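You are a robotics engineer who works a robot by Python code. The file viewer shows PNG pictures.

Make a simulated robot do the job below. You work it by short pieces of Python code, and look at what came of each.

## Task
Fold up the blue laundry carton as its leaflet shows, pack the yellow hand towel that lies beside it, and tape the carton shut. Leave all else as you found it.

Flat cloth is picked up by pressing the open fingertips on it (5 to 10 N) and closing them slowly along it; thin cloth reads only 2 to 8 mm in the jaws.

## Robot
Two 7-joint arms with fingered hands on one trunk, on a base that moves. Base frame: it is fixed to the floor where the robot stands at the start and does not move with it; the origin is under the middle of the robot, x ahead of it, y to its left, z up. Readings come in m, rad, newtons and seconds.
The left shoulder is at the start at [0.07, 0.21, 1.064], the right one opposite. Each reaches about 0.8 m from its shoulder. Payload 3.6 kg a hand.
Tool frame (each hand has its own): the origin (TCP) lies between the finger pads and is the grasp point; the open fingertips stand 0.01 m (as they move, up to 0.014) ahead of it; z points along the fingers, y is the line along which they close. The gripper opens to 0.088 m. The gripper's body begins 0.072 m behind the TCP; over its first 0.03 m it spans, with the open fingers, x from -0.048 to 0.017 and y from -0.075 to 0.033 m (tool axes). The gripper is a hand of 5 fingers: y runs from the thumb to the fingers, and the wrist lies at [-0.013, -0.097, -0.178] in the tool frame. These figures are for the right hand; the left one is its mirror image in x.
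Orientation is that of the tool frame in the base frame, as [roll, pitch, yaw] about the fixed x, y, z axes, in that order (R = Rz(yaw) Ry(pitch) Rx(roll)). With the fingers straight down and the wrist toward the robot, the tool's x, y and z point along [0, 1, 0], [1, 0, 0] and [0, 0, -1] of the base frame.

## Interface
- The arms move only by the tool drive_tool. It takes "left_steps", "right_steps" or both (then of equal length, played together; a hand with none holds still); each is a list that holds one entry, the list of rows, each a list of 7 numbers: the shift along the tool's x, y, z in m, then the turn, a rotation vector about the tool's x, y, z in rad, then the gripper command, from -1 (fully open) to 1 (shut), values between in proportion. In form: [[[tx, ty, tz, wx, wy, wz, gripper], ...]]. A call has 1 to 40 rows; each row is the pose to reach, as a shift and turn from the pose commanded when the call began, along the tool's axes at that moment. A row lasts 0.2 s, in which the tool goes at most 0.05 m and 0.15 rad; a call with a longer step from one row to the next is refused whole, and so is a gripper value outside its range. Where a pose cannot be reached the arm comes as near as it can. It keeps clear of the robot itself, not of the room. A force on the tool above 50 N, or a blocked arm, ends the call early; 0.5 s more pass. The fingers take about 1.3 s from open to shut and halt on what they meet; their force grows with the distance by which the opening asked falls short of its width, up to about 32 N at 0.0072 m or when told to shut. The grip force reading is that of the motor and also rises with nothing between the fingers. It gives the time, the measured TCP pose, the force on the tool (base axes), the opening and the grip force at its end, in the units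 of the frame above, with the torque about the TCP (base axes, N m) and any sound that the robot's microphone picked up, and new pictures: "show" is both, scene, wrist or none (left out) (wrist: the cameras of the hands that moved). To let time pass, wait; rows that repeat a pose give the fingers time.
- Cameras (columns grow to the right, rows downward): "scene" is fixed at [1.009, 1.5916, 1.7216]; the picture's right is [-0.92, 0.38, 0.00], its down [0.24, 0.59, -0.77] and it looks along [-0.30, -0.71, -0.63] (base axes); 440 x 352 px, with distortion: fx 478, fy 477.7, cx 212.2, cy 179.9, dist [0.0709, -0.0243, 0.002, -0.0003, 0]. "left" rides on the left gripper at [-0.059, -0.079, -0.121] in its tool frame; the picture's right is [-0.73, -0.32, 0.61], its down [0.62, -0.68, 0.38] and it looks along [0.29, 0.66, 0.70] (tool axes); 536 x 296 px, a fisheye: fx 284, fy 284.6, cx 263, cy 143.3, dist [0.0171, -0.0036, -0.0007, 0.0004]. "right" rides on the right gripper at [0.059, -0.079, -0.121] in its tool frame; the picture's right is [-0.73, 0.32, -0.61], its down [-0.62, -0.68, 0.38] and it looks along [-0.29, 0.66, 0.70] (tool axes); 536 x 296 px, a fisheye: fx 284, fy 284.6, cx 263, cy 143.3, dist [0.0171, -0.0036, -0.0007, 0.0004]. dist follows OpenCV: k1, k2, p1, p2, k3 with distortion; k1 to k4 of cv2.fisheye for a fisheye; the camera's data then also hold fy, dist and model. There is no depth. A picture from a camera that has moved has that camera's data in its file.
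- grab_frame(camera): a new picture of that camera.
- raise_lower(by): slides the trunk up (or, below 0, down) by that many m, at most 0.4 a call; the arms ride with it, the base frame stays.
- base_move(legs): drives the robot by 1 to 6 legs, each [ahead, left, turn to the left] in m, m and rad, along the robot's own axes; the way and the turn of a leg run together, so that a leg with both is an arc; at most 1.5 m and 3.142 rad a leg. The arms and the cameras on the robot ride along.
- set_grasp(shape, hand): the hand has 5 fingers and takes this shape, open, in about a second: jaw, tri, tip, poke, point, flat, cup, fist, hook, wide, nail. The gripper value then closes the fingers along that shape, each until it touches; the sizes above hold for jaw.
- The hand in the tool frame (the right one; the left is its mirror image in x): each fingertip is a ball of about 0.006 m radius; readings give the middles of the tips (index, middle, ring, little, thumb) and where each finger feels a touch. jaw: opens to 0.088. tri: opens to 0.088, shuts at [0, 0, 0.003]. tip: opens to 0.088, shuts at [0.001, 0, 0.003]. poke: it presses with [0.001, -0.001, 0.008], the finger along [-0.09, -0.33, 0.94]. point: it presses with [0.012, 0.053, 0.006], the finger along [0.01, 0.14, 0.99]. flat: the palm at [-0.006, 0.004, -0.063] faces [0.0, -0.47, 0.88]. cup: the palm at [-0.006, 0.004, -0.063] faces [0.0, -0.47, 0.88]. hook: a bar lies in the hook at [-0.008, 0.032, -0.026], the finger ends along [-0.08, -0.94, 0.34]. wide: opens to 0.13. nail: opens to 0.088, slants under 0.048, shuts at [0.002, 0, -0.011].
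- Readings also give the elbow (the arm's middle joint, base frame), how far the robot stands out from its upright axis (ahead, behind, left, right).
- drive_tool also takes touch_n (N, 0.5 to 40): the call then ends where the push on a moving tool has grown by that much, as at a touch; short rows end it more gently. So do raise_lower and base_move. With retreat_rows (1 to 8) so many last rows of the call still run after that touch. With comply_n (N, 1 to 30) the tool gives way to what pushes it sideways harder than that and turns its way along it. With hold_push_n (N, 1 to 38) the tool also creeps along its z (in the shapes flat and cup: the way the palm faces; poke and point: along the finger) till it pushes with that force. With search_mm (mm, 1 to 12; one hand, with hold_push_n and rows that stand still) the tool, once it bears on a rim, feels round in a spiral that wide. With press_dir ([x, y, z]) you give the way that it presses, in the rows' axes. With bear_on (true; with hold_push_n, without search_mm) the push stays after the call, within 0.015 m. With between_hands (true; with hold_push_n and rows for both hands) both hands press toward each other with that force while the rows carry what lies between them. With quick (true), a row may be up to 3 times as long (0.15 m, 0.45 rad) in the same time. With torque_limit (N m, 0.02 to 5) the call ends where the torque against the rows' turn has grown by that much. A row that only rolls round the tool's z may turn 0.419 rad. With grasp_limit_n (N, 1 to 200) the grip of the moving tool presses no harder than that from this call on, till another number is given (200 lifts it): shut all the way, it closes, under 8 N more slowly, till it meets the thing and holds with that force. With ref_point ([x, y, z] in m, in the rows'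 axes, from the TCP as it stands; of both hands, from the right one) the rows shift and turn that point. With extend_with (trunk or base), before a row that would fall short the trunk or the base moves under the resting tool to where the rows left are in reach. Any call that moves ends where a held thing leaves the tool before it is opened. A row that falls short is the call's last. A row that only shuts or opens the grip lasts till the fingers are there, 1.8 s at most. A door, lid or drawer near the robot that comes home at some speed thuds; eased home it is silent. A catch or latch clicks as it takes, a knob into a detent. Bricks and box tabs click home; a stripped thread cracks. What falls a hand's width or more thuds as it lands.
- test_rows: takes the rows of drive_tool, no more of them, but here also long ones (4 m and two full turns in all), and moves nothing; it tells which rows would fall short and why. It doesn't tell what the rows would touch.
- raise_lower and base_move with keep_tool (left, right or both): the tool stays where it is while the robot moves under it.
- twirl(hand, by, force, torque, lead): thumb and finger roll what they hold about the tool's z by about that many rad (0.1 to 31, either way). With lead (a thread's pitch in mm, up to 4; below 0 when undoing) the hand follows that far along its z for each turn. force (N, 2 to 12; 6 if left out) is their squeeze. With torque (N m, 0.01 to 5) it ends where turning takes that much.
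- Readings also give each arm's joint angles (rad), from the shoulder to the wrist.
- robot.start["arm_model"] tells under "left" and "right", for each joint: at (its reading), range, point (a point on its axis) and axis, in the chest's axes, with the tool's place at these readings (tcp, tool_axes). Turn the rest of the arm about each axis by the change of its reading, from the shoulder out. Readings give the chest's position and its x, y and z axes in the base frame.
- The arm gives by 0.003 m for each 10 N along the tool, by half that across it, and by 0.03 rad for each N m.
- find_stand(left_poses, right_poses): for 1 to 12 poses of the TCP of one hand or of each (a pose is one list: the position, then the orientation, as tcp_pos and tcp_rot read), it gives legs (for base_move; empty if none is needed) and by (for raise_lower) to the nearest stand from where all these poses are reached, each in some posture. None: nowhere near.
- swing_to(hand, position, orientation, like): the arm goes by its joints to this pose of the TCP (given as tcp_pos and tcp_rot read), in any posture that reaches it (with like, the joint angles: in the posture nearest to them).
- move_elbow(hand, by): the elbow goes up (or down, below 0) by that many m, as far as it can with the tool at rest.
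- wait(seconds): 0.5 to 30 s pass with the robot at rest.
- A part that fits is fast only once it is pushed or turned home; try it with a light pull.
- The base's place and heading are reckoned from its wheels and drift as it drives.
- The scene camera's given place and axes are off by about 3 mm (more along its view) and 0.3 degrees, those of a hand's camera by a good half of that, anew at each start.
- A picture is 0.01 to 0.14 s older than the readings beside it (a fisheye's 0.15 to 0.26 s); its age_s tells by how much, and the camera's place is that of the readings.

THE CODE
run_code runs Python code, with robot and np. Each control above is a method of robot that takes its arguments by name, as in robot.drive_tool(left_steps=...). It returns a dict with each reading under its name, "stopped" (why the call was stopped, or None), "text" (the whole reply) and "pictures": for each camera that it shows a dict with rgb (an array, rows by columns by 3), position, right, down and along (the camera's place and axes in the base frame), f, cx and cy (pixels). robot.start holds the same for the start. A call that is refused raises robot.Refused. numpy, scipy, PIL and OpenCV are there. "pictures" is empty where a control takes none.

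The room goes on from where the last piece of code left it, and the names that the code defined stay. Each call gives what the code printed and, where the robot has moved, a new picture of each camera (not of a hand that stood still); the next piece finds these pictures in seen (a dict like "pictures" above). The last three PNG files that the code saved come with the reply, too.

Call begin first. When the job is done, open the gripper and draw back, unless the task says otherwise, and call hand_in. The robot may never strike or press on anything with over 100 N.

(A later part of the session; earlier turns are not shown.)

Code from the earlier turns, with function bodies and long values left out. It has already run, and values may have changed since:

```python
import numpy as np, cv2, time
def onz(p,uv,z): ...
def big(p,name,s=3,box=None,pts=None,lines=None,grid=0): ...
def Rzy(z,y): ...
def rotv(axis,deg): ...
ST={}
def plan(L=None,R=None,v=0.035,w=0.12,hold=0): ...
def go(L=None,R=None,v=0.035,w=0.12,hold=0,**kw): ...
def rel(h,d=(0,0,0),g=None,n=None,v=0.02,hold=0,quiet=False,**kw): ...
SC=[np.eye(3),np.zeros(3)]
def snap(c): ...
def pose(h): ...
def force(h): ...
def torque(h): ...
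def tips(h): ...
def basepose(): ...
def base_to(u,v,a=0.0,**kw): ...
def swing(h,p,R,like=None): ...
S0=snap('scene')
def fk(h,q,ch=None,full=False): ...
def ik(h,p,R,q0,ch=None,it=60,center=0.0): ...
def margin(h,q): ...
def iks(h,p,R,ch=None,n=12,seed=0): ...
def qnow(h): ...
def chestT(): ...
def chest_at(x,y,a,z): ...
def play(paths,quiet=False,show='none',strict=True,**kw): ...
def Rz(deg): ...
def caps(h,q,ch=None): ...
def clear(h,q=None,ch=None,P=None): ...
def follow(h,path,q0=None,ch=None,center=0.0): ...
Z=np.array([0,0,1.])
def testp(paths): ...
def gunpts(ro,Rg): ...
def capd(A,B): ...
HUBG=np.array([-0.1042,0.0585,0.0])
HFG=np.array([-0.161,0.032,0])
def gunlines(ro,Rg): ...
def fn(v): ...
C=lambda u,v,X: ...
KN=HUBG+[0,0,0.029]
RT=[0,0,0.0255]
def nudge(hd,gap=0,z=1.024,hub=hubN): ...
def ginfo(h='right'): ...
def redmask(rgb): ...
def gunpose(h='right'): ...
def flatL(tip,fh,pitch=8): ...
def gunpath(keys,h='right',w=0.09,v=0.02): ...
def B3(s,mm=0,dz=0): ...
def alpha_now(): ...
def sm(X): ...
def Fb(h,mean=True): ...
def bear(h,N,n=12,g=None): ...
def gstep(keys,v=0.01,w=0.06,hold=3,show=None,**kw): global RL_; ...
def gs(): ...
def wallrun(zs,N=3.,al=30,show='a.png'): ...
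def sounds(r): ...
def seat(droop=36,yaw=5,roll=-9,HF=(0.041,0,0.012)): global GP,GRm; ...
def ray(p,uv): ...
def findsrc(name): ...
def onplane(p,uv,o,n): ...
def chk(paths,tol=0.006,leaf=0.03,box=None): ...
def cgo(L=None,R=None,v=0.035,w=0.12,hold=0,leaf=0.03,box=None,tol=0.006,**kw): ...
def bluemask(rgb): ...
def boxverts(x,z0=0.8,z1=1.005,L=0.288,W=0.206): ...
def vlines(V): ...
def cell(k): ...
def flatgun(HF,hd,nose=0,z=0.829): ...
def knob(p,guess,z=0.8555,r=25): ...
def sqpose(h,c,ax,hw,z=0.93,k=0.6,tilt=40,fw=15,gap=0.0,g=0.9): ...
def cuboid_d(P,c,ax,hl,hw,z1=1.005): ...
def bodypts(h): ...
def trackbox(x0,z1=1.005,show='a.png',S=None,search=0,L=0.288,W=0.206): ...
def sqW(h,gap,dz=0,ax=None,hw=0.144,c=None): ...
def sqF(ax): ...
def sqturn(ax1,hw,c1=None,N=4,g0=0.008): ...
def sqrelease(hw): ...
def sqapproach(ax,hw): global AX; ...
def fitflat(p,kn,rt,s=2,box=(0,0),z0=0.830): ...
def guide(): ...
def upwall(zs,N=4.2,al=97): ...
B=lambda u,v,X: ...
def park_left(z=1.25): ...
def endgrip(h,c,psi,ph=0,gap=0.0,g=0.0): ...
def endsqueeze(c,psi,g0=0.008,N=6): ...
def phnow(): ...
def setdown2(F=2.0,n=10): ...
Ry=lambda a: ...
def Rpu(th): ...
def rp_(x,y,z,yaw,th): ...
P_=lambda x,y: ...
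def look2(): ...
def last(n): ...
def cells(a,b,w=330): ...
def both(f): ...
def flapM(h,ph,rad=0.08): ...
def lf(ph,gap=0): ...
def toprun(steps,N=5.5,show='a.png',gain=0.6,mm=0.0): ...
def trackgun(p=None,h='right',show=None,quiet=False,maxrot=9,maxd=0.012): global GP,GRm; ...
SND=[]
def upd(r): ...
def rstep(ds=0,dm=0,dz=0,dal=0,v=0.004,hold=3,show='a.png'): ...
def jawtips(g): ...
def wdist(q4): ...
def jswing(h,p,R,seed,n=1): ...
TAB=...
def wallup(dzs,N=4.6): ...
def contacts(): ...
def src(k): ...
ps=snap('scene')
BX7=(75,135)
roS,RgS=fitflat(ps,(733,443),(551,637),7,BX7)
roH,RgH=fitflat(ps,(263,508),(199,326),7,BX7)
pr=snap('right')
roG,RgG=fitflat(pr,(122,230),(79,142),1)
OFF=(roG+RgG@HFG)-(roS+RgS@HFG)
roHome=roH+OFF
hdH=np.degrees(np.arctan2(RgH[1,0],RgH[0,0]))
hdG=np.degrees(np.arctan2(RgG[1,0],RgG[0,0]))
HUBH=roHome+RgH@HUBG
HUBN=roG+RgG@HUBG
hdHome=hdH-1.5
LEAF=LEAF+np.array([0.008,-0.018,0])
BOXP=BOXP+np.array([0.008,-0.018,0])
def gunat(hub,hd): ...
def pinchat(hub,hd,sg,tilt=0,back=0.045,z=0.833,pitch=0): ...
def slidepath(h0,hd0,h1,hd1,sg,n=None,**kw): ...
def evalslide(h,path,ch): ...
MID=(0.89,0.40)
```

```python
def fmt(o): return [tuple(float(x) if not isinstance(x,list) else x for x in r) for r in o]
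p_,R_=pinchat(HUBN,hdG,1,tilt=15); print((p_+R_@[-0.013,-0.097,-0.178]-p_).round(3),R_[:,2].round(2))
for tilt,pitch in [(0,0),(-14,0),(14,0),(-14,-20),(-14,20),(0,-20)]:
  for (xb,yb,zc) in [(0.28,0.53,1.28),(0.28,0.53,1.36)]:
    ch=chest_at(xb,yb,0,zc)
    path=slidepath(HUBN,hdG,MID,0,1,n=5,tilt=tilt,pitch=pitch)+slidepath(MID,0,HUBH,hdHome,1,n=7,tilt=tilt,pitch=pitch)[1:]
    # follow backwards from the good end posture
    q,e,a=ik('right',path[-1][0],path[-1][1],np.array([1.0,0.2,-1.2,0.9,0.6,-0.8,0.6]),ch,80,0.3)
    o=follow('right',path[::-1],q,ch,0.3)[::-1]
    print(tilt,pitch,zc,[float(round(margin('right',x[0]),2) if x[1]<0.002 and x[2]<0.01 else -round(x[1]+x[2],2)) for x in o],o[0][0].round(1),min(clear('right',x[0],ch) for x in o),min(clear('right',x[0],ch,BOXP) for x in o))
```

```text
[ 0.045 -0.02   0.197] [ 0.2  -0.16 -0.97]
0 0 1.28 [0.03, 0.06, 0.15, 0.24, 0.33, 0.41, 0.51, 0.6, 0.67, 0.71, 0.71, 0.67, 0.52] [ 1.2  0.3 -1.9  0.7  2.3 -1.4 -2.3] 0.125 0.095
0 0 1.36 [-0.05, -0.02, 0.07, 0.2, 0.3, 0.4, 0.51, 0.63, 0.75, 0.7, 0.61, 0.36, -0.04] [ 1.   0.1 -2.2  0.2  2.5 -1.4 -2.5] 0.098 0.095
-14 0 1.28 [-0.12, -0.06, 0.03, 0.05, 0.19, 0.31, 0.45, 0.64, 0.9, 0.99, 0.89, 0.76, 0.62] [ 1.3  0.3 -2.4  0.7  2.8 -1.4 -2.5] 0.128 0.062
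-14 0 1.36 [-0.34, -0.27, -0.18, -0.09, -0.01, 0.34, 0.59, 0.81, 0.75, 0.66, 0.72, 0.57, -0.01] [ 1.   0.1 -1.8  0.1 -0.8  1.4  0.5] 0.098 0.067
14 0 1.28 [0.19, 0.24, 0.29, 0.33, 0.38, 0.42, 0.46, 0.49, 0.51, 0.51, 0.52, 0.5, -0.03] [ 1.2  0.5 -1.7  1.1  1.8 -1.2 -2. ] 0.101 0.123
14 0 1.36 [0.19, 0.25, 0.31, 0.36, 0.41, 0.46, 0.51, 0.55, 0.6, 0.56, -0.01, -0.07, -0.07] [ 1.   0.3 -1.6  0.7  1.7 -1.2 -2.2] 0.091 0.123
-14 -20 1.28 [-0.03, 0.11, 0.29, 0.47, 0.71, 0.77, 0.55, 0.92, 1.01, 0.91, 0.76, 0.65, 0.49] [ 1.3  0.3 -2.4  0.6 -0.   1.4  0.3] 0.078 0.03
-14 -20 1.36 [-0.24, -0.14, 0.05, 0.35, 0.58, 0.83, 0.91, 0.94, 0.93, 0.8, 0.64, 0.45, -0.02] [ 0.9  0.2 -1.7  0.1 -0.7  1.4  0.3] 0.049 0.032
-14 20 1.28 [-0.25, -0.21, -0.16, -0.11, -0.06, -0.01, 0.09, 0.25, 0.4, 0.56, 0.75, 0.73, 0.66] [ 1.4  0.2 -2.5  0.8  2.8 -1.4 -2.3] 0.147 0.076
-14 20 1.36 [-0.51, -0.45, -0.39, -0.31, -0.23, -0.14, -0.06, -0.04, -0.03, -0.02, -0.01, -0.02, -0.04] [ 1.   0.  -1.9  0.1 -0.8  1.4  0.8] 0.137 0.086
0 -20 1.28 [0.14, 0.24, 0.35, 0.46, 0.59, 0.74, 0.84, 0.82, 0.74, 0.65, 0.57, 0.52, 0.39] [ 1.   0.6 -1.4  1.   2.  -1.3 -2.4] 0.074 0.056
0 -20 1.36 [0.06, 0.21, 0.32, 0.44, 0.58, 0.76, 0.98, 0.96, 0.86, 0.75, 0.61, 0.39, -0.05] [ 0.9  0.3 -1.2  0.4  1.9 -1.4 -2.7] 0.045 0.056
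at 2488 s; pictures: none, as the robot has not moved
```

```python
ps=snap('scene'); print('corner',onz(ps,(424,287),0.8),onz(ps,(428,305),0.8),onz(ps,(385,350),0.8)); last('chest_at')
print('leaf base',onz(ps,(229,221),0.803)+OFF,onz(ps,(354,326),0.803)+OFF,onz(ps,(403,283),0.803)+OFF,LEAF.min(0),LEAF.max(0))
for tilt,pitch in [(8,-8)]:
  for (xb,yb,ab,zc) in [(0.26,0.47,0.2,1.26),(0.26,0.47,0.2,1.21),(0.24,0.47,0.3,1.23),(0.26,0.44,0.3,1.24),(0.28,0.47,0.15,1.25),(0.22,0.50,0.3,1.21)]:
    ch=chest_at(xb,yb,ab,zc)
    path=slidepath(HUBN,hdG,MID,0,1,n=5,tilt=tilt,pitch=pitch)+slidepath(MID,0,HUBH,hdHome,1,n=7,tilt=tilt,pitch=pitch)[1:]
    q,e,a=ik('right',path[-1][0],path[-1][1],np.array([1.0,0.2,-1.2,0.9,0.6,-0.8,0.6]),ch,80,0.3)
    o=follow('right',path[::-1],q,ch,0.3)[::-1]
    print(xb,yb,ab,zc,[float(round(margin('right',x[0]),2) if x[1]<0.002 and x[2]<0.01 else -round(x[1]+x[2],2)) for x in o],o[0][0].round(1),o[-1][0].round(1),min(clear('right',x[0],ch) for x in o),min(clear('right',x[0],ch,BOXP) for x in o),'L',clear('left',None,ch))
```

```text
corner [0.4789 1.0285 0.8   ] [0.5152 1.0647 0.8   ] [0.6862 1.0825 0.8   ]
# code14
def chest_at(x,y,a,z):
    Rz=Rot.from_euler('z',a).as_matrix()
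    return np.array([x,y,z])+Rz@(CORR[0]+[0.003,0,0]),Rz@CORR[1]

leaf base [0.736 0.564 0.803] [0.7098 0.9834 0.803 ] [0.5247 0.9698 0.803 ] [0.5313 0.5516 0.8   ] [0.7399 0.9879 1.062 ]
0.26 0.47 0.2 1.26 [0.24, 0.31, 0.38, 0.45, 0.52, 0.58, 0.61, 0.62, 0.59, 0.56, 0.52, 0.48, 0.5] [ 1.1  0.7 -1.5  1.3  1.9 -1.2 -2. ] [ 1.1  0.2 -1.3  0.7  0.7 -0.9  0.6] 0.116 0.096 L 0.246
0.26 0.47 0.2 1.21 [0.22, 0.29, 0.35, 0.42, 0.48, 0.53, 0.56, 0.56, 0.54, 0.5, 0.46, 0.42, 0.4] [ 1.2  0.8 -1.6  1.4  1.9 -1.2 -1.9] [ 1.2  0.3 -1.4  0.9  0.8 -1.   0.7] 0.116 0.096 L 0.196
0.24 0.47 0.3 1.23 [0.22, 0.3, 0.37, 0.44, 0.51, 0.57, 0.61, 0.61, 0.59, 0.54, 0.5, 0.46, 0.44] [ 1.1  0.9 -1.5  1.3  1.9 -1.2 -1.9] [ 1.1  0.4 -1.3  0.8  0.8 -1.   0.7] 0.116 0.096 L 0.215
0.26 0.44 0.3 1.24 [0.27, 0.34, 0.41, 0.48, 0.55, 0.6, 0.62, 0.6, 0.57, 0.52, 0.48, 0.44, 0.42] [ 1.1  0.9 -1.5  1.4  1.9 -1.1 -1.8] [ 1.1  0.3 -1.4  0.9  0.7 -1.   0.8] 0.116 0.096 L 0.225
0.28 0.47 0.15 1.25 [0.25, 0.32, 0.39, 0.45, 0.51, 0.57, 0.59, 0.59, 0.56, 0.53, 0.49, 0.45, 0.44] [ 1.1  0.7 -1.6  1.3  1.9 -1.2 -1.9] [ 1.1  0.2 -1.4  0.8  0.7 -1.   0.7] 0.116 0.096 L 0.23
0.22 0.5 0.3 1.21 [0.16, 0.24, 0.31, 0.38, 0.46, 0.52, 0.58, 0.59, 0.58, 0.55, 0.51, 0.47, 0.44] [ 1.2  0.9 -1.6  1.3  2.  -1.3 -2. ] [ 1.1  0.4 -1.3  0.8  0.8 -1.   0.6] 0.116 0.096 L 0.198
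at 2488 s; pictures: none, as the robot has not moved
```

```python
rel('right',(0,-0.02,0.10),v=0.02,quiet=True)
base_to(0.24,0.47,0.3,keep_tool='right'); print(qnow('right').round(2),chestT()[0],clear('left'),clear('right'))
pr=snap('right'); big(pr,'a.png',2,lines=gunlines(roG,RgG))
KW=dict(tilt=8,pitch=-8)
pP,RP=pinchat(HUBN,hdG,1,**KW)
q0=qnow('right'); q,e,a=ik('right',pP+0.17*Z,RP,np.array([1.1,0.9,-1.5,1.3,1.9,-1.2,-1.9]),None,80,0.2); print(q.round(2),e)
for x in np.linspace(q0,q,9): print(fk('right',x)[0].round(3),clear('right',x),clear('right',x,None,BOXP),round(capd(caps('left',qnow('left')),caps('right',x)),2))
```

```text
t=2495.6
  L p=[0.6936 0.8912 1.3686] y=[ 0.72 -0.07  0.69] z=[ 0.68 -0.1  -0.72] F=[ 0.2  0.1 -0.1] w=0.0833 gf=0.2 q=[ 1.8  1.4 -1.5  2.1  1.3 -0.4  0.5]
  R p=[0.7896 0.3471 1.0363] y=[ 0.77 -0.64  0.02] z=[ 0.35  0.4  -0.85] F=[-0.1 -0.5 -0.7] w=0.0627 gf=0.1 q=[-0.   0.2  0.   2.2 -0.1 -1.4  1.2]
base [0.2384 0.4664 0.297 ]
[-0.04  0.19  0.03  2.24 -0.13 -1.41  1.2 ] [0.2686 0.4762 1.3412] 0.315 0.184
[ 1.29  0.96 -1.62  1.49  1.97 -1.22 -1.84] 4.815674151180748e-06
[0.789 0.349 1.039] 0.184 0.158 0.3
[0.788 0.446 1.044] 0.128 0.131 0.3
[0.768 0.506 1.04 ] 0.078 0.127 0.3
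[0.747 0.529 1.026] 0.038 0.143 0.3
[0.736 0.523 1.009] 0.018 0.172 0.3
[0.737 0.496 0.994] 0.026 0.206 0.3
[0.747 0.456 0.987] 0.057 0.243 0.3
[0.764 0.41  0.99 ] 0.103 0.254 0.3
[0.786 0.363 1.003] 0.154 0.227 0.3
at 2496 s; pictures: scene, right, left, a.png
```

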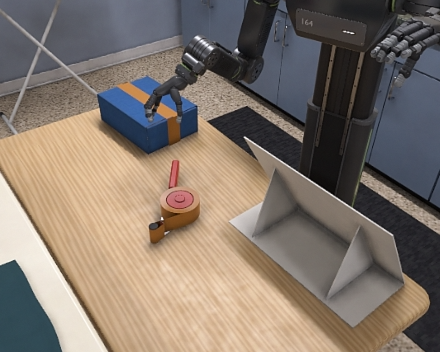

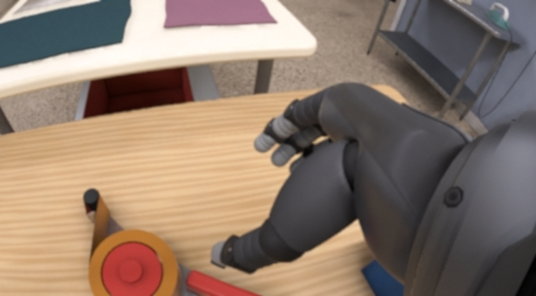

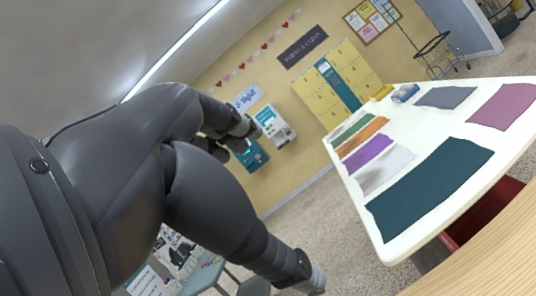

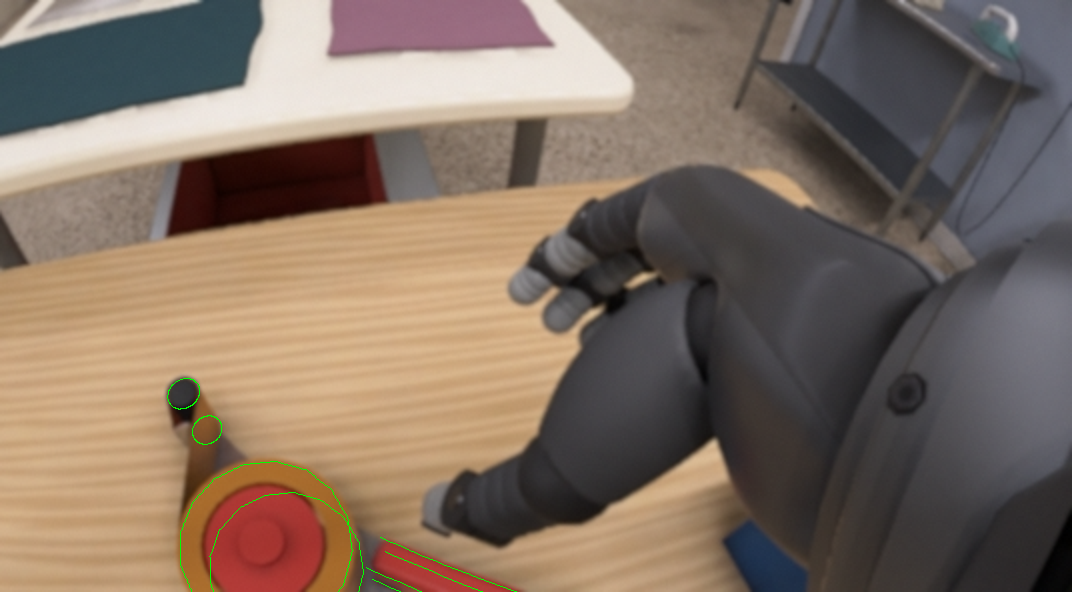

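```python
WP=[([0.83,0.30,1.03],pinchat(HUBN,-95,1,**KW)[1]),([0.84,0.30,1.02],pinchat(HUBN,-55,1,**KW)[1]),([0.83,0.32,1.01],pinchat(HUBN,-15,1,**KW)[1]),([0.81,0.34,1.00],pinchat(HUBN,20,1,**KW)[1]),(pP+0.15*Z,RP)]
seeds=[[0.4,0.4,-0.6,1.9,0.2,-1.2,0.9],[0.7,0.6,-1.0,1.8,0.8,-1.0,0.2],[0.9,0.8,-1.2,1.7,1.4,-1.0,-0.6],[1.1,0.9,-1.4,1.6,1.7,-1.1,-1.2],[1.25,0.95,-1.6,1.5,1.95,-1.2,-1.8]]
qa=qnow('right'); QS=[]
for (p,R),sd in zip(WP,seeds):
    q,e,a=ik('right',np.array(p),R,np.array(sd),None,80,0.1); X=np.linspace(qa,q,7)
    print(q.round(2),'%.4f'%e,'leaf',min(clear('right',x) for x in X),'box',min(clear('right',x,None,BOXP) for x in X),'z',min(fk('right',x)[0][2] for x in X).round(3),'marg %.2f'%margin('right',q)); qa=q; QS.append(q)
```

```text
[ 1.18  1.11 -1.46  1.87  0.8  -1.32  1.21] 0.0001 leaf 0.119 box 0.125 z 1.03 marg 0.09
[ 0.76  1.13 -0.95  1.8   0.96 -1.05  0.28] 0.0000 leaf 0.195 box 0.195 z 1.02 marg 0.36
[ 0.91  1.13 -1.14  1.66  1.47 -0.92 -0.65] 0.0000 leaf 0.226 box 0.203 z 1.01 marg 0.49
[ 1.08  1.06 -1.36  1.54  1.81 -1.06 -1.37] 0.0000 leaf 0.188 box 0.211 z 1.0 marg 0.35
[ 1.24  0.94 -1.6   1.45  1.95 -1.21 -1.86] 0.0001 leaf 0.158 box 0.21 z 0.983 marg 0.21
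at 2496 s; pictures: none, as the robot has not moved
```

```python
for (p,R),q in zip(WP,QS):
    swing('right',np.array(p),R,like=q)
pr=snap('right'); big(pr,'a.png',2,lines=gunlines(roG,RgG)); print(qnow('right').round(2))
```

```text
t=2498.8
  R p=[0.8305 0.3006 1.029 ] y=[ 0.99 -0.09 -0.14] z=[-0.15 -0.13 -0.98] F=[ 0.4 -0.4  0. ] w=0.0631 gf=0.2 q=[ 1.1  1.1 -1.4  1.9  0.8 -1.4  1.2]
t=2500.2
  R p=[0.8398 0.3001 1.0212] y=[ 0.81  0.56 -0.14] z=[-0.04 -0.19 -0.98] F=[ 0.6 -1.7 -0.4] w=0.0631 gf=0.1 q=[ 0.8  1.1 -0.9  1.8  1.  -1.1  0.3]
t=2501.7
  R p=[0.8298 0.32   1.0103] y=[ 0.26  0.96 -0.14] z=[ 0.1  -0.17 -0.98] F=[-0.3 -0.8  0.7] w=0.0631 gf=0.1 q=[ 0.9  1.1 -1.1  1.7  1.4 -1.  -0.6]
t=2503.1
  R p=[0.8092 0.3406 1.0004] y=[-0.34  0.93 -0.14] z=[ 0.18 -0.08 -0.98] F=[-0.5  0.   0.4] w=0.0631 gf=0.0 q=[ 1.   1.1 -1.3  1.5  1.8 -1.1 -1.4]
t=2504.3
  R p=[0.7865 0.3621 0.9821] y=[-0.77  0.63 -0.14] z=[ 0.19  0.02 -0.98] F=[ 0.1 -0.2 -0.1] w=0.0631 gf=0.0 q=[ 1.2  0.9 -1.5  1.5  1.9 -1.2 -1.8]
[ 1.17  0.94 -1.49  1.46  1.9  -1.25 -1.84]
at 2504 s; pictures: scene, right, a.png
```

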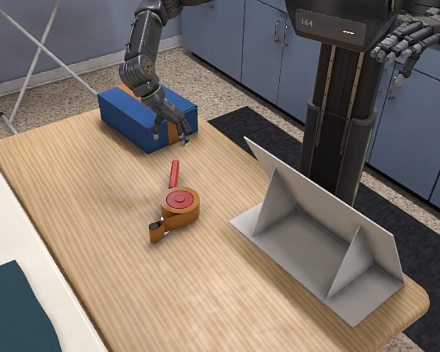

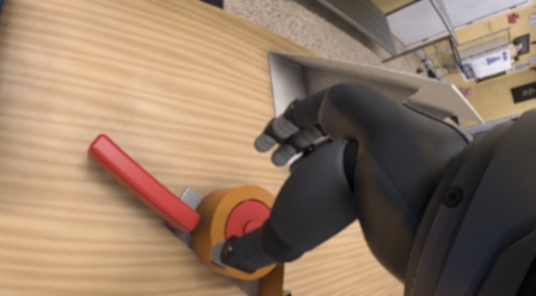

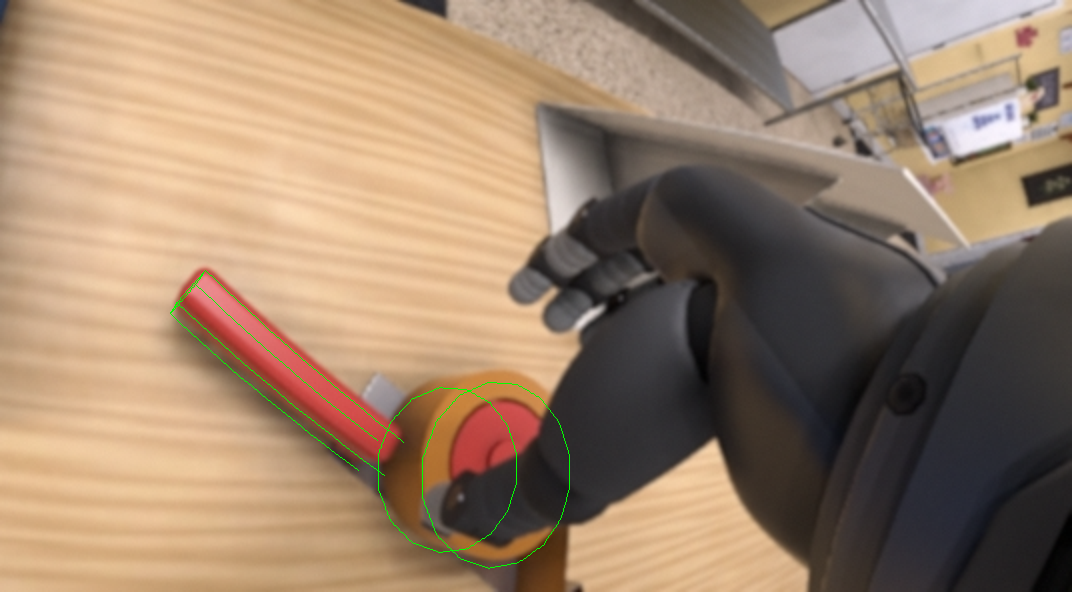

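```python
r=upd(robot.raise_lower(by=-0.09,keep_tool='right')); print(r['stopped'],chestT()[0],qnow('right').round(2),clear('left'))
HUBN2=HUBN+0.0045*RgG[:,1]
KW=dict(tilt=8,pitch=-8,back=0.062,z=0.830)
pP,RP=pinchat(HUBN2,hdG,1,**KW)
pl=plan(R=[(pP+0.05*Z,RP,-0.2)],v=0.02,hold=2); chk(pl,leaf=0.06)
if testp(pl): play(pl,quiet=True)
ro_,Rg_=gunat(HUBN2,hdG); pr=snap('right'); big(pr,'a.png',2,lines=gunlines(ro_,Rg_)); print(((tips('right')-ro_)@Rg_-HFG).round(3))
```

```text
None [0.2684 0.4754 1.251 ] [ 1.34  1.01 -1.46  1.58  1.96 -1.39 -1.71] 0.226
right err 0.000 0.000 marg 0.14 leaf 0.161 box 0.118 qend [ 1.18  0.98 -1.57  1.5   1.92 -1.18 -1.86]
8 rows: every row is in reach
[[-0.066  0.03   0.041]
 [-0.053  0.031  0.043]
 [-0.039  0.031  0.047]
 [-0.028  0.034  0.06 ]
 [-0.061 -0.036  0.051]]
at 2508 s; pictures: scene, right, left, a.png
```

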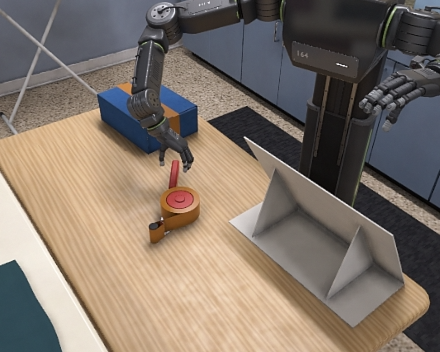

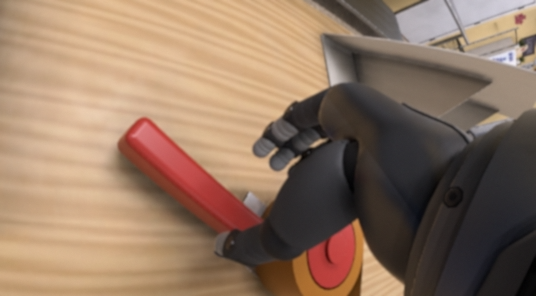

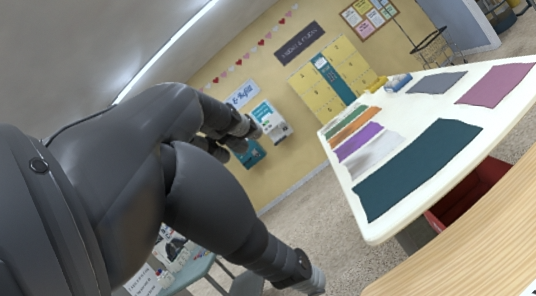

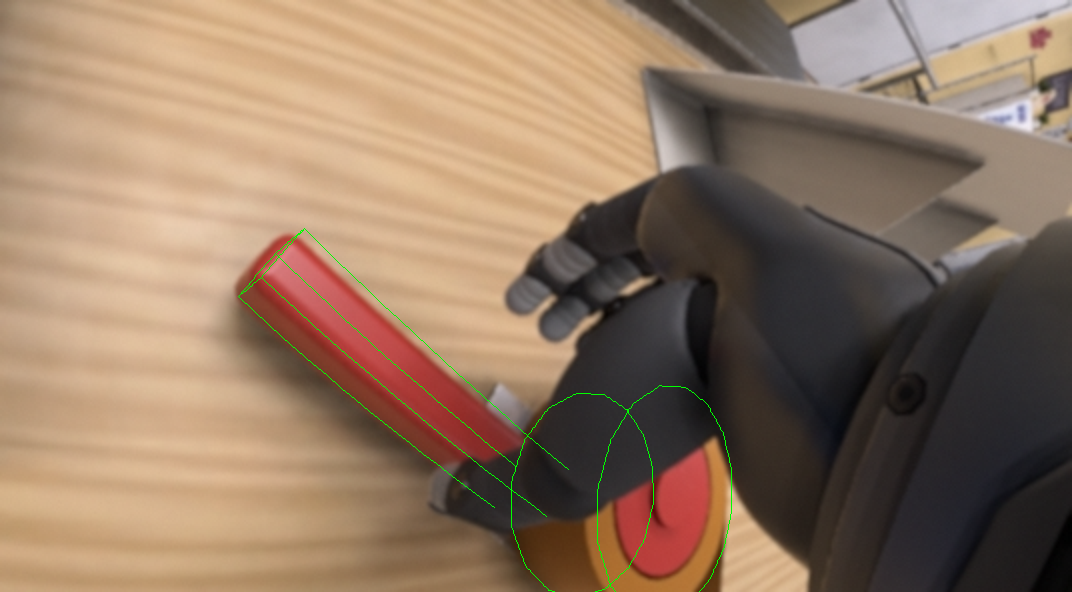

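```python
r=go(R=[(pP+0.002*Z,RP,-0.2)],v=0.008,touch_n=4,quiet=True); print(r['stopped'],((tips('right')-ro_)@Rg_-HFG).round(3))
r=rel('right',g=1,hold=4,grasp_limit_n=22,quiet=True); ginfo(); print(((tips('right')-ro_)@Rg_-HFG).round(3))
pr=snap('right'); big(pr,'a.png',2,lines=gunlines(ro_,Rg_)); big(snap('scene'),'b.png',7,box=(125,120,235,260))
```

```text
None [[-0.065  0.034 -0.008]
 [-0.052  0.034 -0.006]
 [-0.038  0.035 -0.001]
 [-0.027  0.038  0.011]
 [-0.06  -0.032  0.002]]
 w 0.0120 gf 22.0 F [-0.9  1.2 -0.5] M [ 0.02 -0.02  0.05] 
  touch [[0.0076, 0.0087, 0.0043], [-0.0084, 0.0077, 0.0034], [-0.0236, 0.007, 0.0013], [-0.0353, 0.0046, -0.0102], [0.0014, -0.0124, 0.0015]] 
  tips [[0.006, 0.0125, 0.0034], [-0.0087, 0.0127, 0.0032], [-0.0224, 0.0111, 0.0011], [-0.0365, 0.0088, -0.01], [0.0008, -0.0172, 0.0025]]
[[-0.067  0.013 -0.005]
 [-0.052  0.014 -0.003]
 [-0.039  0.013  0.001]
 [-0.026  0.012  0.014]
 [-0.061 -0.016  0.001]]
at 2513 s; pictures: scene, right, a.png, b.png
```

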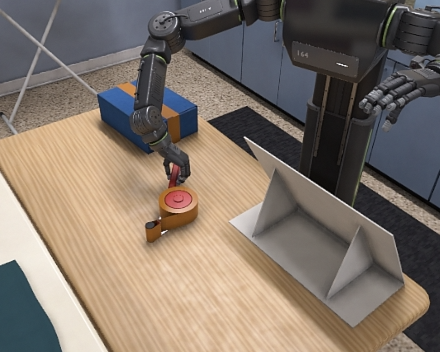

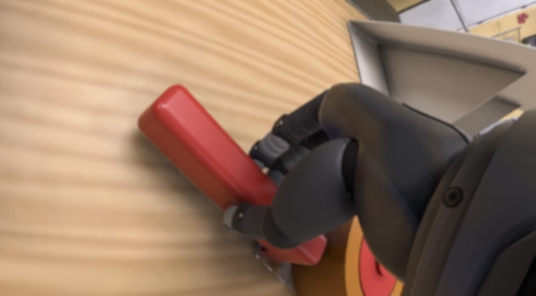

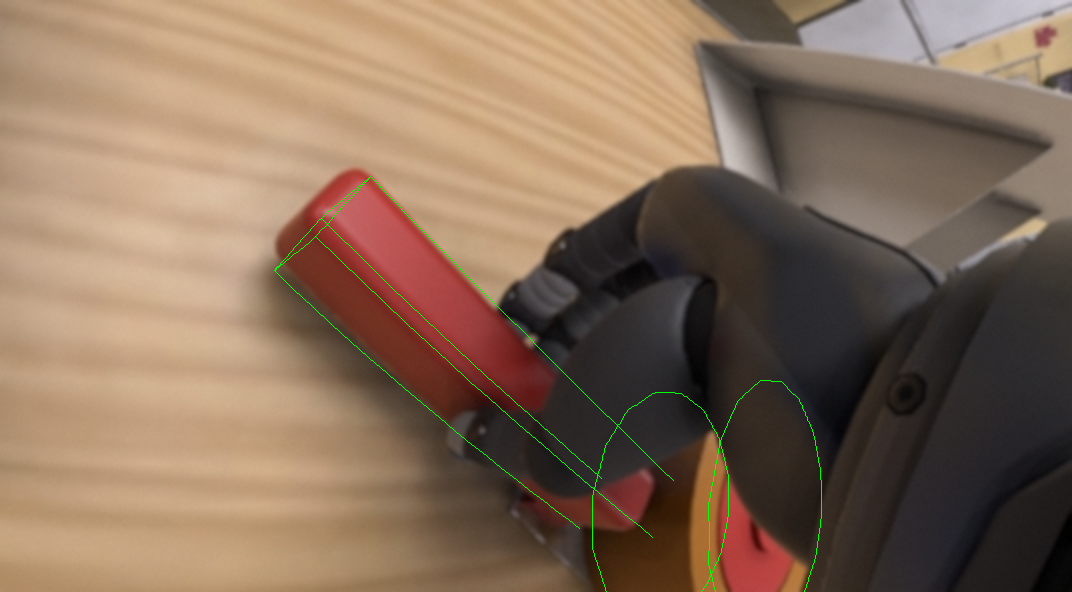

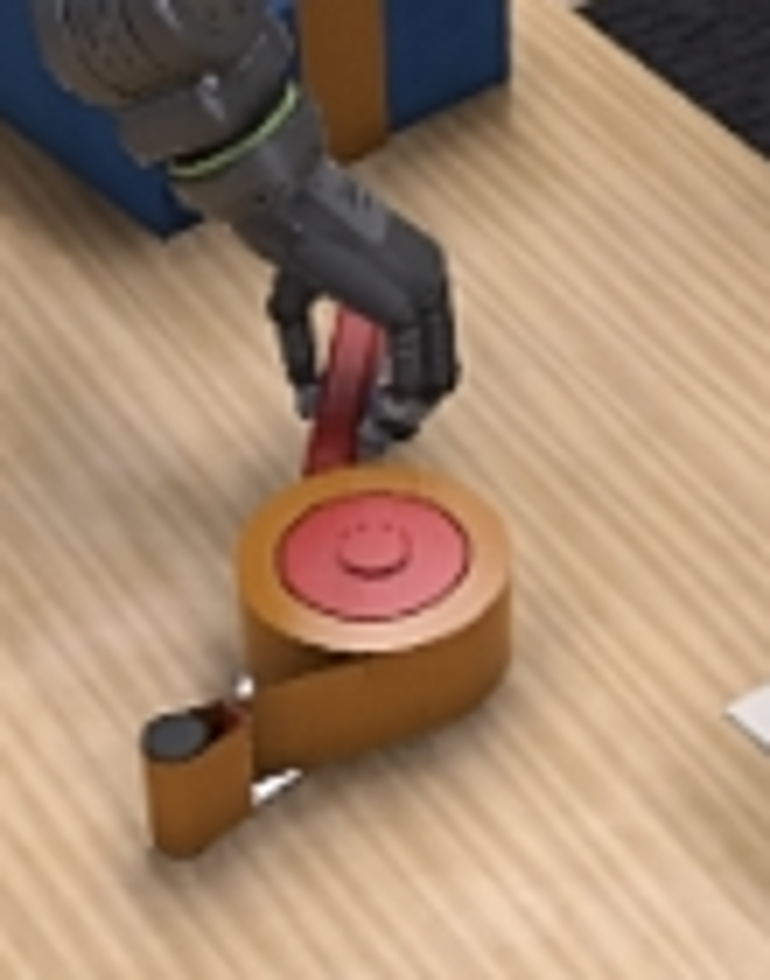

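```python
KW=dict(tilt=8,pitch=-8,back=0.062,z=0.8325)
MID=(0.895,0.405)
path=slidepath(HUBN2,hdG,MID,0,1,**KW)[1:]
chk({'right':path},leaf=0.06,box=0.04)
G=[gunpts(*gunat(np.array(HUBN2[:2])*(1-u)+np.array(MID)*u,hdG*(1-u))) for u in np.linspace(0,1,6)]
print('gun-leaf',min(np.linalg.norm(g[:,None]-LEAF[None],axis=2).min() for g in G),'gun-box',min(np.linalg.norm(g[:,None]-BOXP[None],axis=2).min() for g in G))
if testp({'right':path}):
    for a in range(0,len(path),6):
        play({'right':path[a:a+6]},quiet=True); print(force('right').round(1),torque('right').round(2),ST['right_width'],qnow('right').round(2))
ro_,Rg_=gunat(MID,0); pr=snap('right'); big(pr,'a.png',2,lines=gunlines(ro_,Rg_)); big(snap('scene'),'b.png',6,box=(85,120,255,260))
```

```text
right err 0.000 0.000 marg 0.29 leaf 0.141 box 0.087 qend [ 0.77  0.98 -1.2   1.64  1.38 -0.82 -0.82]
gun-leaf 0.07895422064010979 gun-box 0.14166892971872316
15 rows: every row is in reach
[-1.5  0.7  0.1] [-0.01 -0.02  0.1 ] 0.0114 [ 1.13  1.   -1.68  1.54  1.89 -0.87 -1.58]
[-0.9  1.1 -2.1] [-0.05  0.06  0.1 ] 0.0115 [ 1.19  1.03 -1.77  1.65  1.71 -0.64 -1.07]
[-1.   0.  -0.6] [ 0.05 -0.02  0.12] 0.0108 [ 1.2   1.   -1.79  1.66  1.57 -0.58 -0.78]
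at 2518 s; pictures: scene, right, a.png, b.png
```

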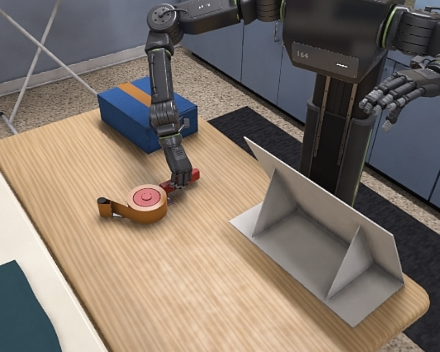

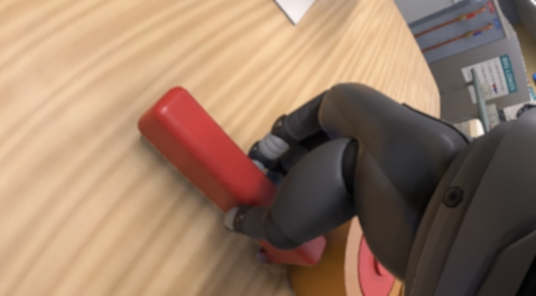

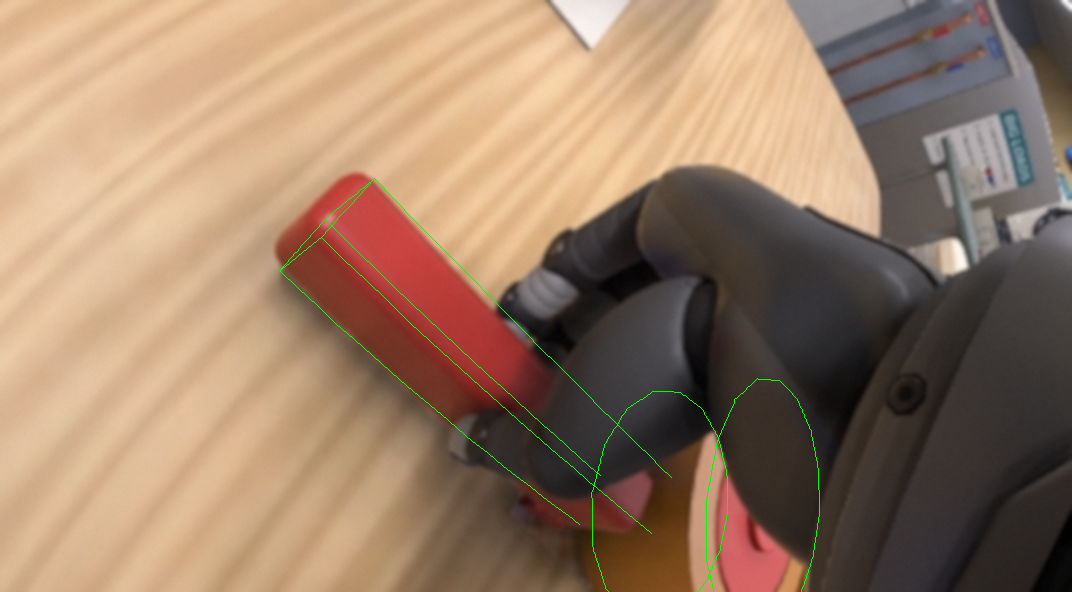

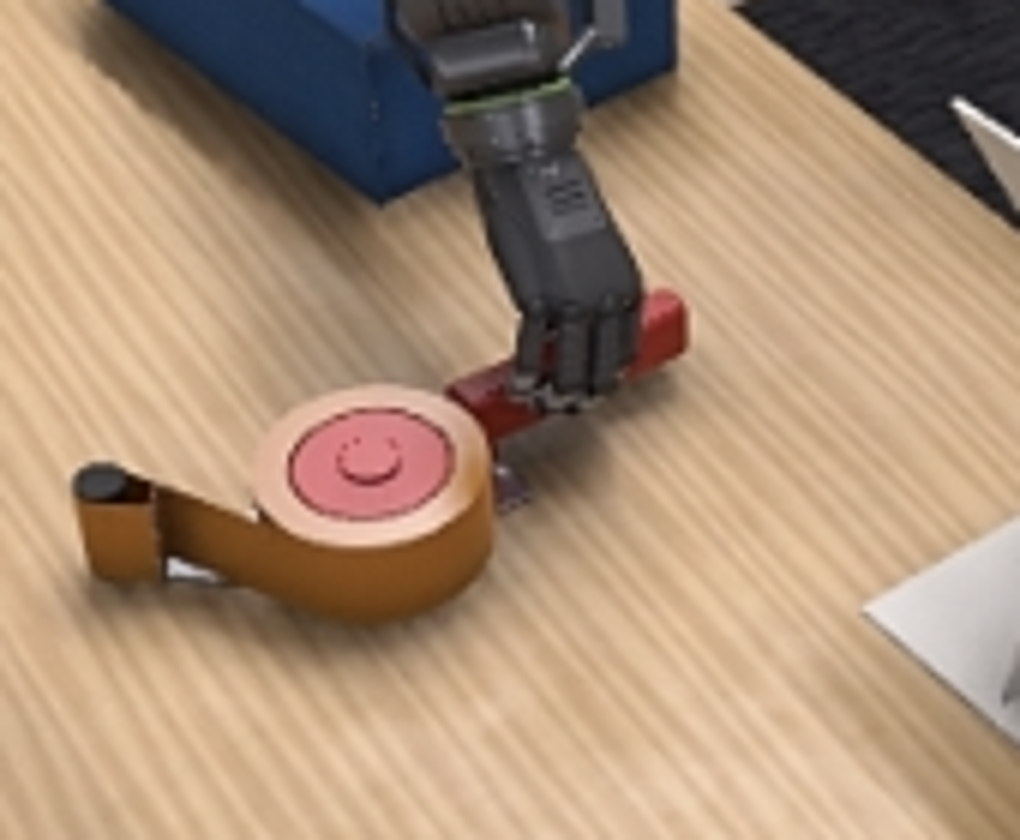

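```python
M2=(0.965,0.392); HDC=hdHome+2.0
path=slidepath(MID,0,M2,-28,1,**KW)[1:]+slidepath(M2,-28,HUBH,HDC,1,**KW)[1:]
chk({'right':path},leaf=0.06,box=0.04)
if testp({'right':path}):
    for a in range(0,len(path),6):
        play({'right':path[a:a+6]},quiet=True); print(force('right').round(1),torque('right').round(2),ST['right_width'],qnow('right').round(2))
upd(robot.wait(seconds=0.5))
ps=snap('scene'); big(ps,'b.png',7,box=(75,135,225,260),grid=10,lines=gunlines(roH,RgH))
```

```text
right err 0.000 0.000 marg 0.46 leaf 0.114 box 0.124 qend [ 1.09  0.32 -1.36  0.84  0.75 -0.95  0.68]
23 rows: every row is in reach
[-1.3  0.1 -0.5] [-0.   -0.05  0.08] 0.0108 [ 1.24  0.87 -1.81  1.54  1.29 -0.56 -0.2 ]
[-0.6  0.1 -1.7] [ 0.04 -0.06  0.01] 0.0122 [ 1.25  0.7  -1.78  1.38  1.1  -0.64  0.26]
[-0.2  0.1 -2.1] [ 0.01 -0.05  0.07] 0.0117 [ 1.22  0.54 -1.71  1.2   0.92 -0.79  0.67]
[-0.4  0.9 -0.9] [ 0.06 -0.06  0.05] 0.0116 [ 1.21  0.32 -1.67  0.84  0.94 -0.88  0.79]
at 2526 s; pictures: scene, right, b.png
```

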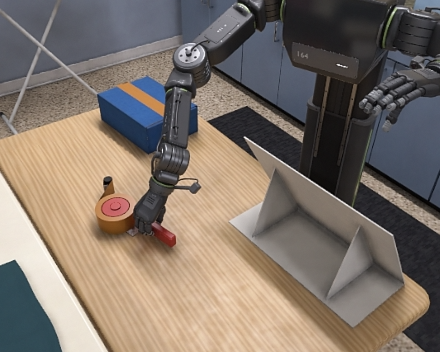

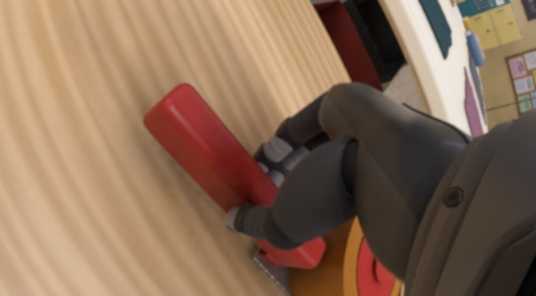

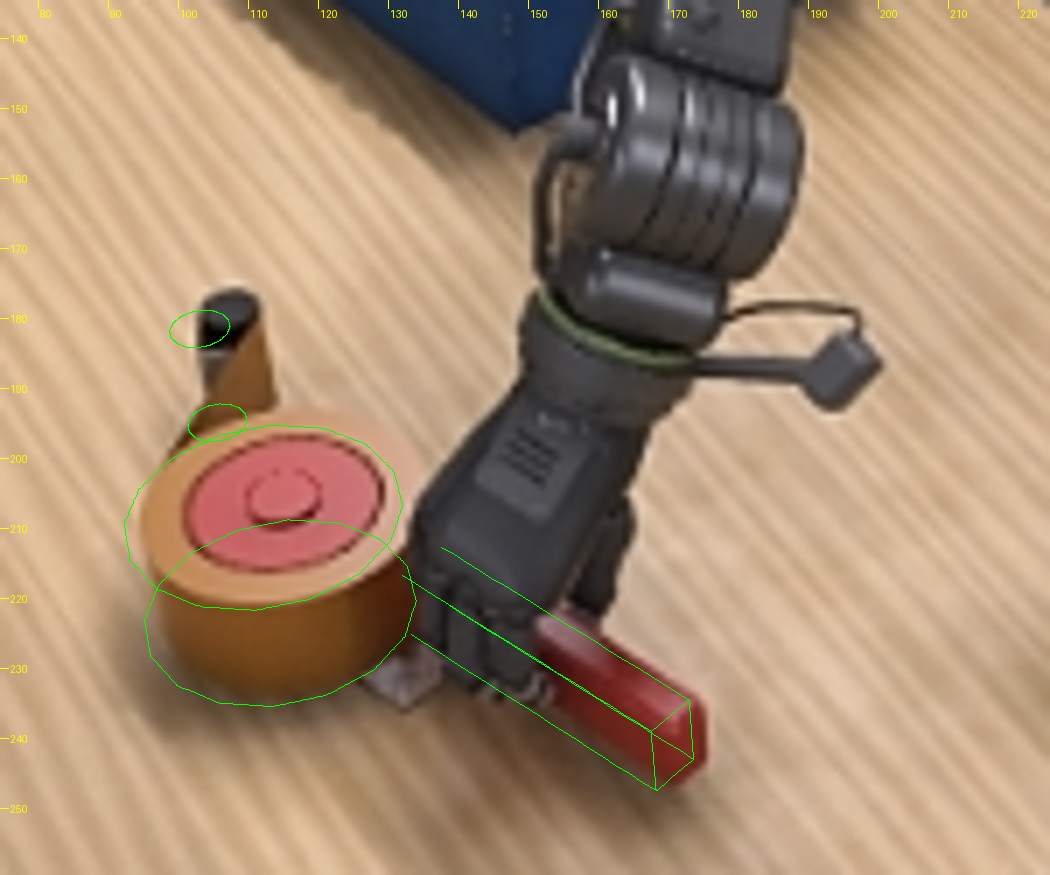

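```python
roS,RgS=fitflat(ps,(283,493),(230,309),7,BX7); d=(roH+RgH@HUBG)-(roS+RgS@HUBG); dh=hdH-np.degrees(np.arctan2(RgS[1,0],RgS[0,0])); print(d,dh)
path=slidepath(HUBH,HDC,HUBH+d,HDC+dh,1,n=4,**KW)[1:]
if testp({'right':path}): play({'right':path+[path[-1]]*2},quiet=True)
p,R=pose('right'); k0=len(SND)
play({'right':[(p,R,g) for g in (0.85,0.7,0.55,0.4,0.2,0,-0.2,-0.2,-0.2)]},quiet=True); ginfo()
r=go(R=[(p+[-0.01,0,0.06],R,-0.2),(p+[-0.06,-0.02,0.16],R,-0.2)],v=0.015,quiet=True)
ps=snap('scene'); big(ps,'b.png',7,box=(75,135,225,260),grid=10,lines=gunlines(roH,RgH)); print(SND[k0:],clear('right'))
```

```text
len 0.1223 (0.1195) hd -76.9 roller [0.9365 0.2936 0.83  ] HF [0.9312 0.4577 0.83  ]
[0.0099 0.0033 0.    ] 2.3655847767689835
4 rows: every row is in reach
 w 0.0527 gf 0.1 F [-0.2  0.4 -0.6] M [-0.02 -0.03  0.01] 
  touch None 
  tips [[0.0051, 0.0326, 0.0046], [-0.0094, 0.0319, 0.0032], [-0.0226, 0.033, 0.0002], [-0.0365, 0.0339, -0.01], [-0.0003, -0.0328, 0.0034]]
[] 0.099
at 2535 s; pictures: scene, right, b.png
```

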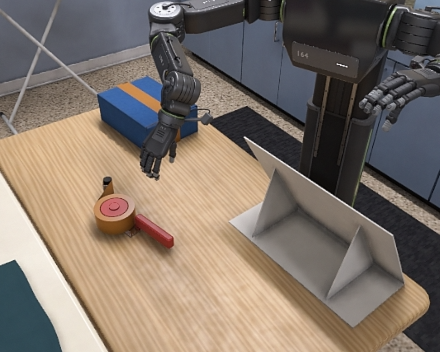

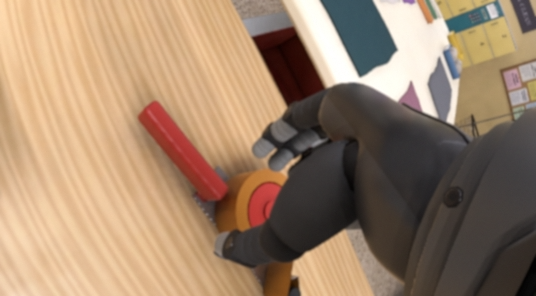

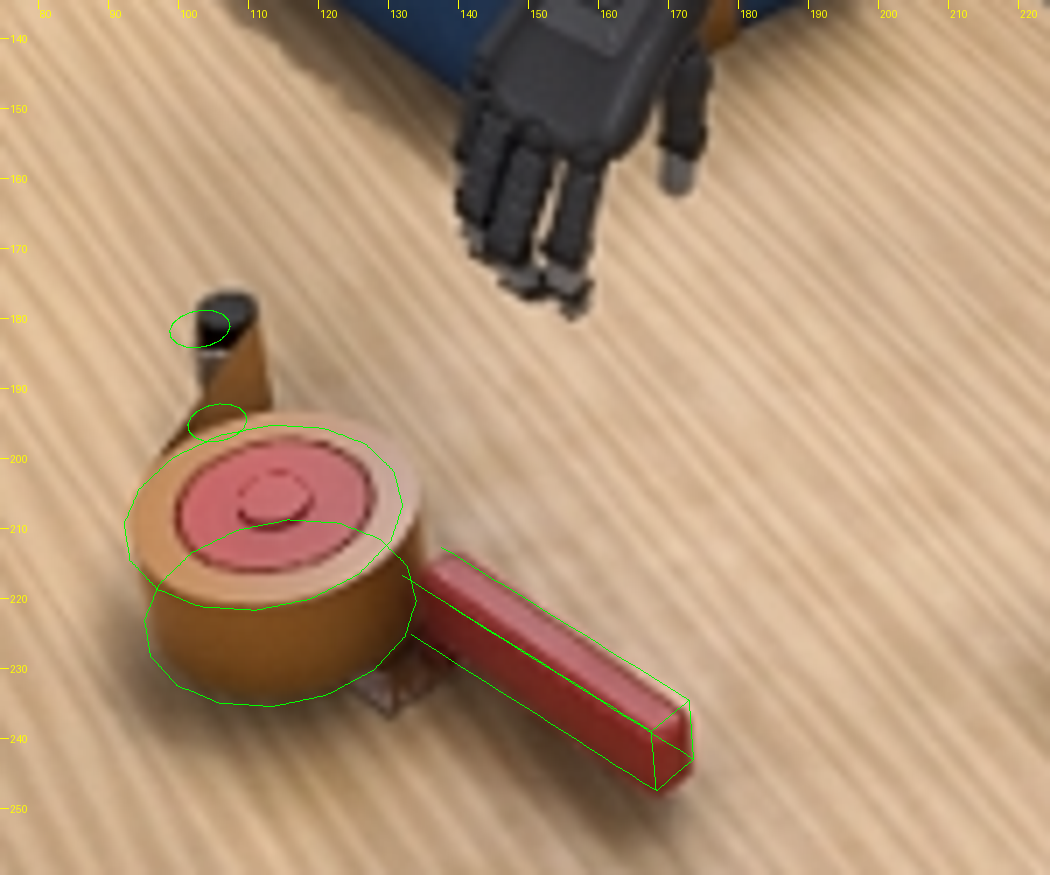

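```python
p,R=pose('right'); pl=plan(R=[(np.array([0.80,0.30,1.12]),R,-1)]); chk(pl,leaf=0.06)
if testp(pl): play(pl,quiet=True)
base_to(0.05,0.47,0.0); print(clear('left'),clear('right'))
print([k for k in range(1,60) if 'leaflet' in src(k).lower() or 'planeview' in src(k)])
last('planeview'); cells(5,12)
```

```text
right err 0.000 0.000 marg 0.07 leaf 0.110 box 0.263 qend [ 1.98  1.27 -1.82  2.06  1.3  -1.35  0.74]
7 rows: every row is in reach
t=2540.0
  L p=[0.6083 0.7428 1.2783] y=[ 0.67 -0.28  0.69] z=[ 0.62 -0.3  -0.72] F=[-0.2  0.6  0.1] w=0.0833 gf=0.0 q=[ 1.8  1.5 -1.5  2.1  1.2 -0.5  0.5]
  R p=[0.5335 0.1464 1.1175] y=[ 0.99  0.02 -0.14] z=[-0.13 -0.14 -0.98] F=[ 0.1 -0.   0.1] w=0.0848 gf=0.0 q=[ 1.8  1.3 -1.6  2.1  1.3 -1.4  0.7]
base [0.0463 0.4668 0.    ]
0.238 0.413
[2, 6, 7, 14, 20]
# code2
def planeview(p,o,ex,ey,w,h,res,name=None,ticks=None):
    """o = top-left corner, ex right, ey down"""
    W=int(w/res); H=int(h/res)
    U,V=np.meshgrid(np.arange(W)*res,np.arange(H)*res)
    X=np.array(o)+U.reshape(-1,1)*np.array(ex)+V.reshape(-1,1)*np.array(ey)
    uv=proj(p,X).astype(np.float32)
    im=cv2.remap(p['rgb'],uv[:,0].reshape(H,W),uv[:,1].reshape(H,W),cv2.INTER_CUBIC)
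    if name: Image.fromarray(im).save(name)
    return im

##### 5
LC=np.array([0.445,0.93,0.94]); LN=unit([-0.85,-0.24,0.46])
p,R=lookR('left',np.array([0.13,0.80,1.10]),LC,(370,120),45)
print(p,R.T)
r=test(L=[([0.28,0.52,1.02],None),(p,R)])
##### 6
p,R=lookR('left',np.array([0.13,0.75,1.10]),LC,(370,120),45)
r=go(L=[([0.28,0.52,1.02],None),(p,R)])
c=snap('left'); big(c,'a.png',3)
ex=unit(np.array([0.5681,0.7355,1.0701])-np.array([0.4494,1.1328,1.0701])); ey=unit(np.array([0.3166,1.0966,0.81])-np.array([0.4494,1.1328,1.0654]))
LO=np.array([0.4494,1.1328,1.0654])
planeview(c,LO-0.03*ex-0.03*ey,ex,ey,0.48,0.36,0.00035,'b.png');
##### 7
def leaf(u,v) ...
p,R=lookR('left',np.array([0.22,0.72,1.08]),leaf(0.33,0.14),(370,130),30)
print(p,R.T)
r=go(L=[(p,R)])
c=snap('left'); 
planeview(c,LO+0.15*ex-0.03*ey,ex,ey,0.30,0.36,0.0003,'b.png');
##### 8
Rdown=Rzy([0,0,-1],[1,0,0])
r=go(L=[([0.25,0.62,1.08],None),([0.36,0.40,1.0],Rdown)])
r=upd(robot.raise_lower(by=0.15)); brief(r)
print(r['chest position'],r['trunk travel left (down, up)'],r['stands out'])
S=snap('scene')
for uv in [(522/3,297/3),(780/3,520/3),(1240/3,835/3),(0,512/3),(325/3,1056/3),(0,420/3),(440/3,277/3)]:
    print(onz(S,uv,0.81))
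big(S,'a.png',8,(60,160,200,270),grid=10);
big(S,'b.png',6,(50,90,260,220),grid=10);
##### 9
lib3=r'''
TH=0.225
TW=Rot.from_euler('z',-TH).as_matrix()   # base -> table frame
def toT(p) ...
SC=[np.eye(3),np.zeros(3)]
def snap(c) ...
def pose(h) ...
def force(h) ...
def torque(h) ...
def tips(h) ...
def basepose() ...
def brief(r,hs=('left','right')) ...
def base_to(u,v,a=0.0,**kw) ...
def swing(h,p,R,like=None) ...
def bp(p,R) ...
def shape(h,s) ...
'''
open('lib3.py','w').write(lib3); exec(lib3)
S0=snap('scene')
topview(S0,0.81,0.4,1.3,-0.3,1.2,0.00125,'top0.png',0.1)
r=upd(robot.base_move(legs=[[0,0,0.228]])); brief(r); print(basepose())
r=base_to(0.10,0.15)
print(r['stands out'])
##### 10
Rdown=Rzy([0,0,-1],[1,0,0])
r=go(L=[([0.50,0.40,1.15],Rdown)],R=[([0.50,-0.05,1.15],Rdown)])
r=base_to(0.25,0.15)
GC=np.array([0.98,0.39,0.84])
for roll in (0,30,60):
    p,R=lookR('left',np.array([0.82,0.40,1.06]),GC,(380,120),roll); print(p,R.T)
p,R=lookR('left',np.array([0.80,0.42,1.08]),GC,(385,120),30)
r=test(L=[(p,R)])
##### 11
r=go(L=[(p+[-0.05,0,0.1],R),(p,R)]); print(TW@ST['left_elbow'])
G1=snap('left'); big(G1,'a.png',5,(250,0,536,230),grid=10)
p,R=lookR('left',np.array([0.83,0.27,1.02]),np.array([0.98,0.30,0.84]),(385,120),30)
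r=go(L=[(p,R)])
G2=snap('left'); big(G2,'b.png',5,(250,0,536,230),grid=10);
at 2540 s; pictures: scene, right, left
```

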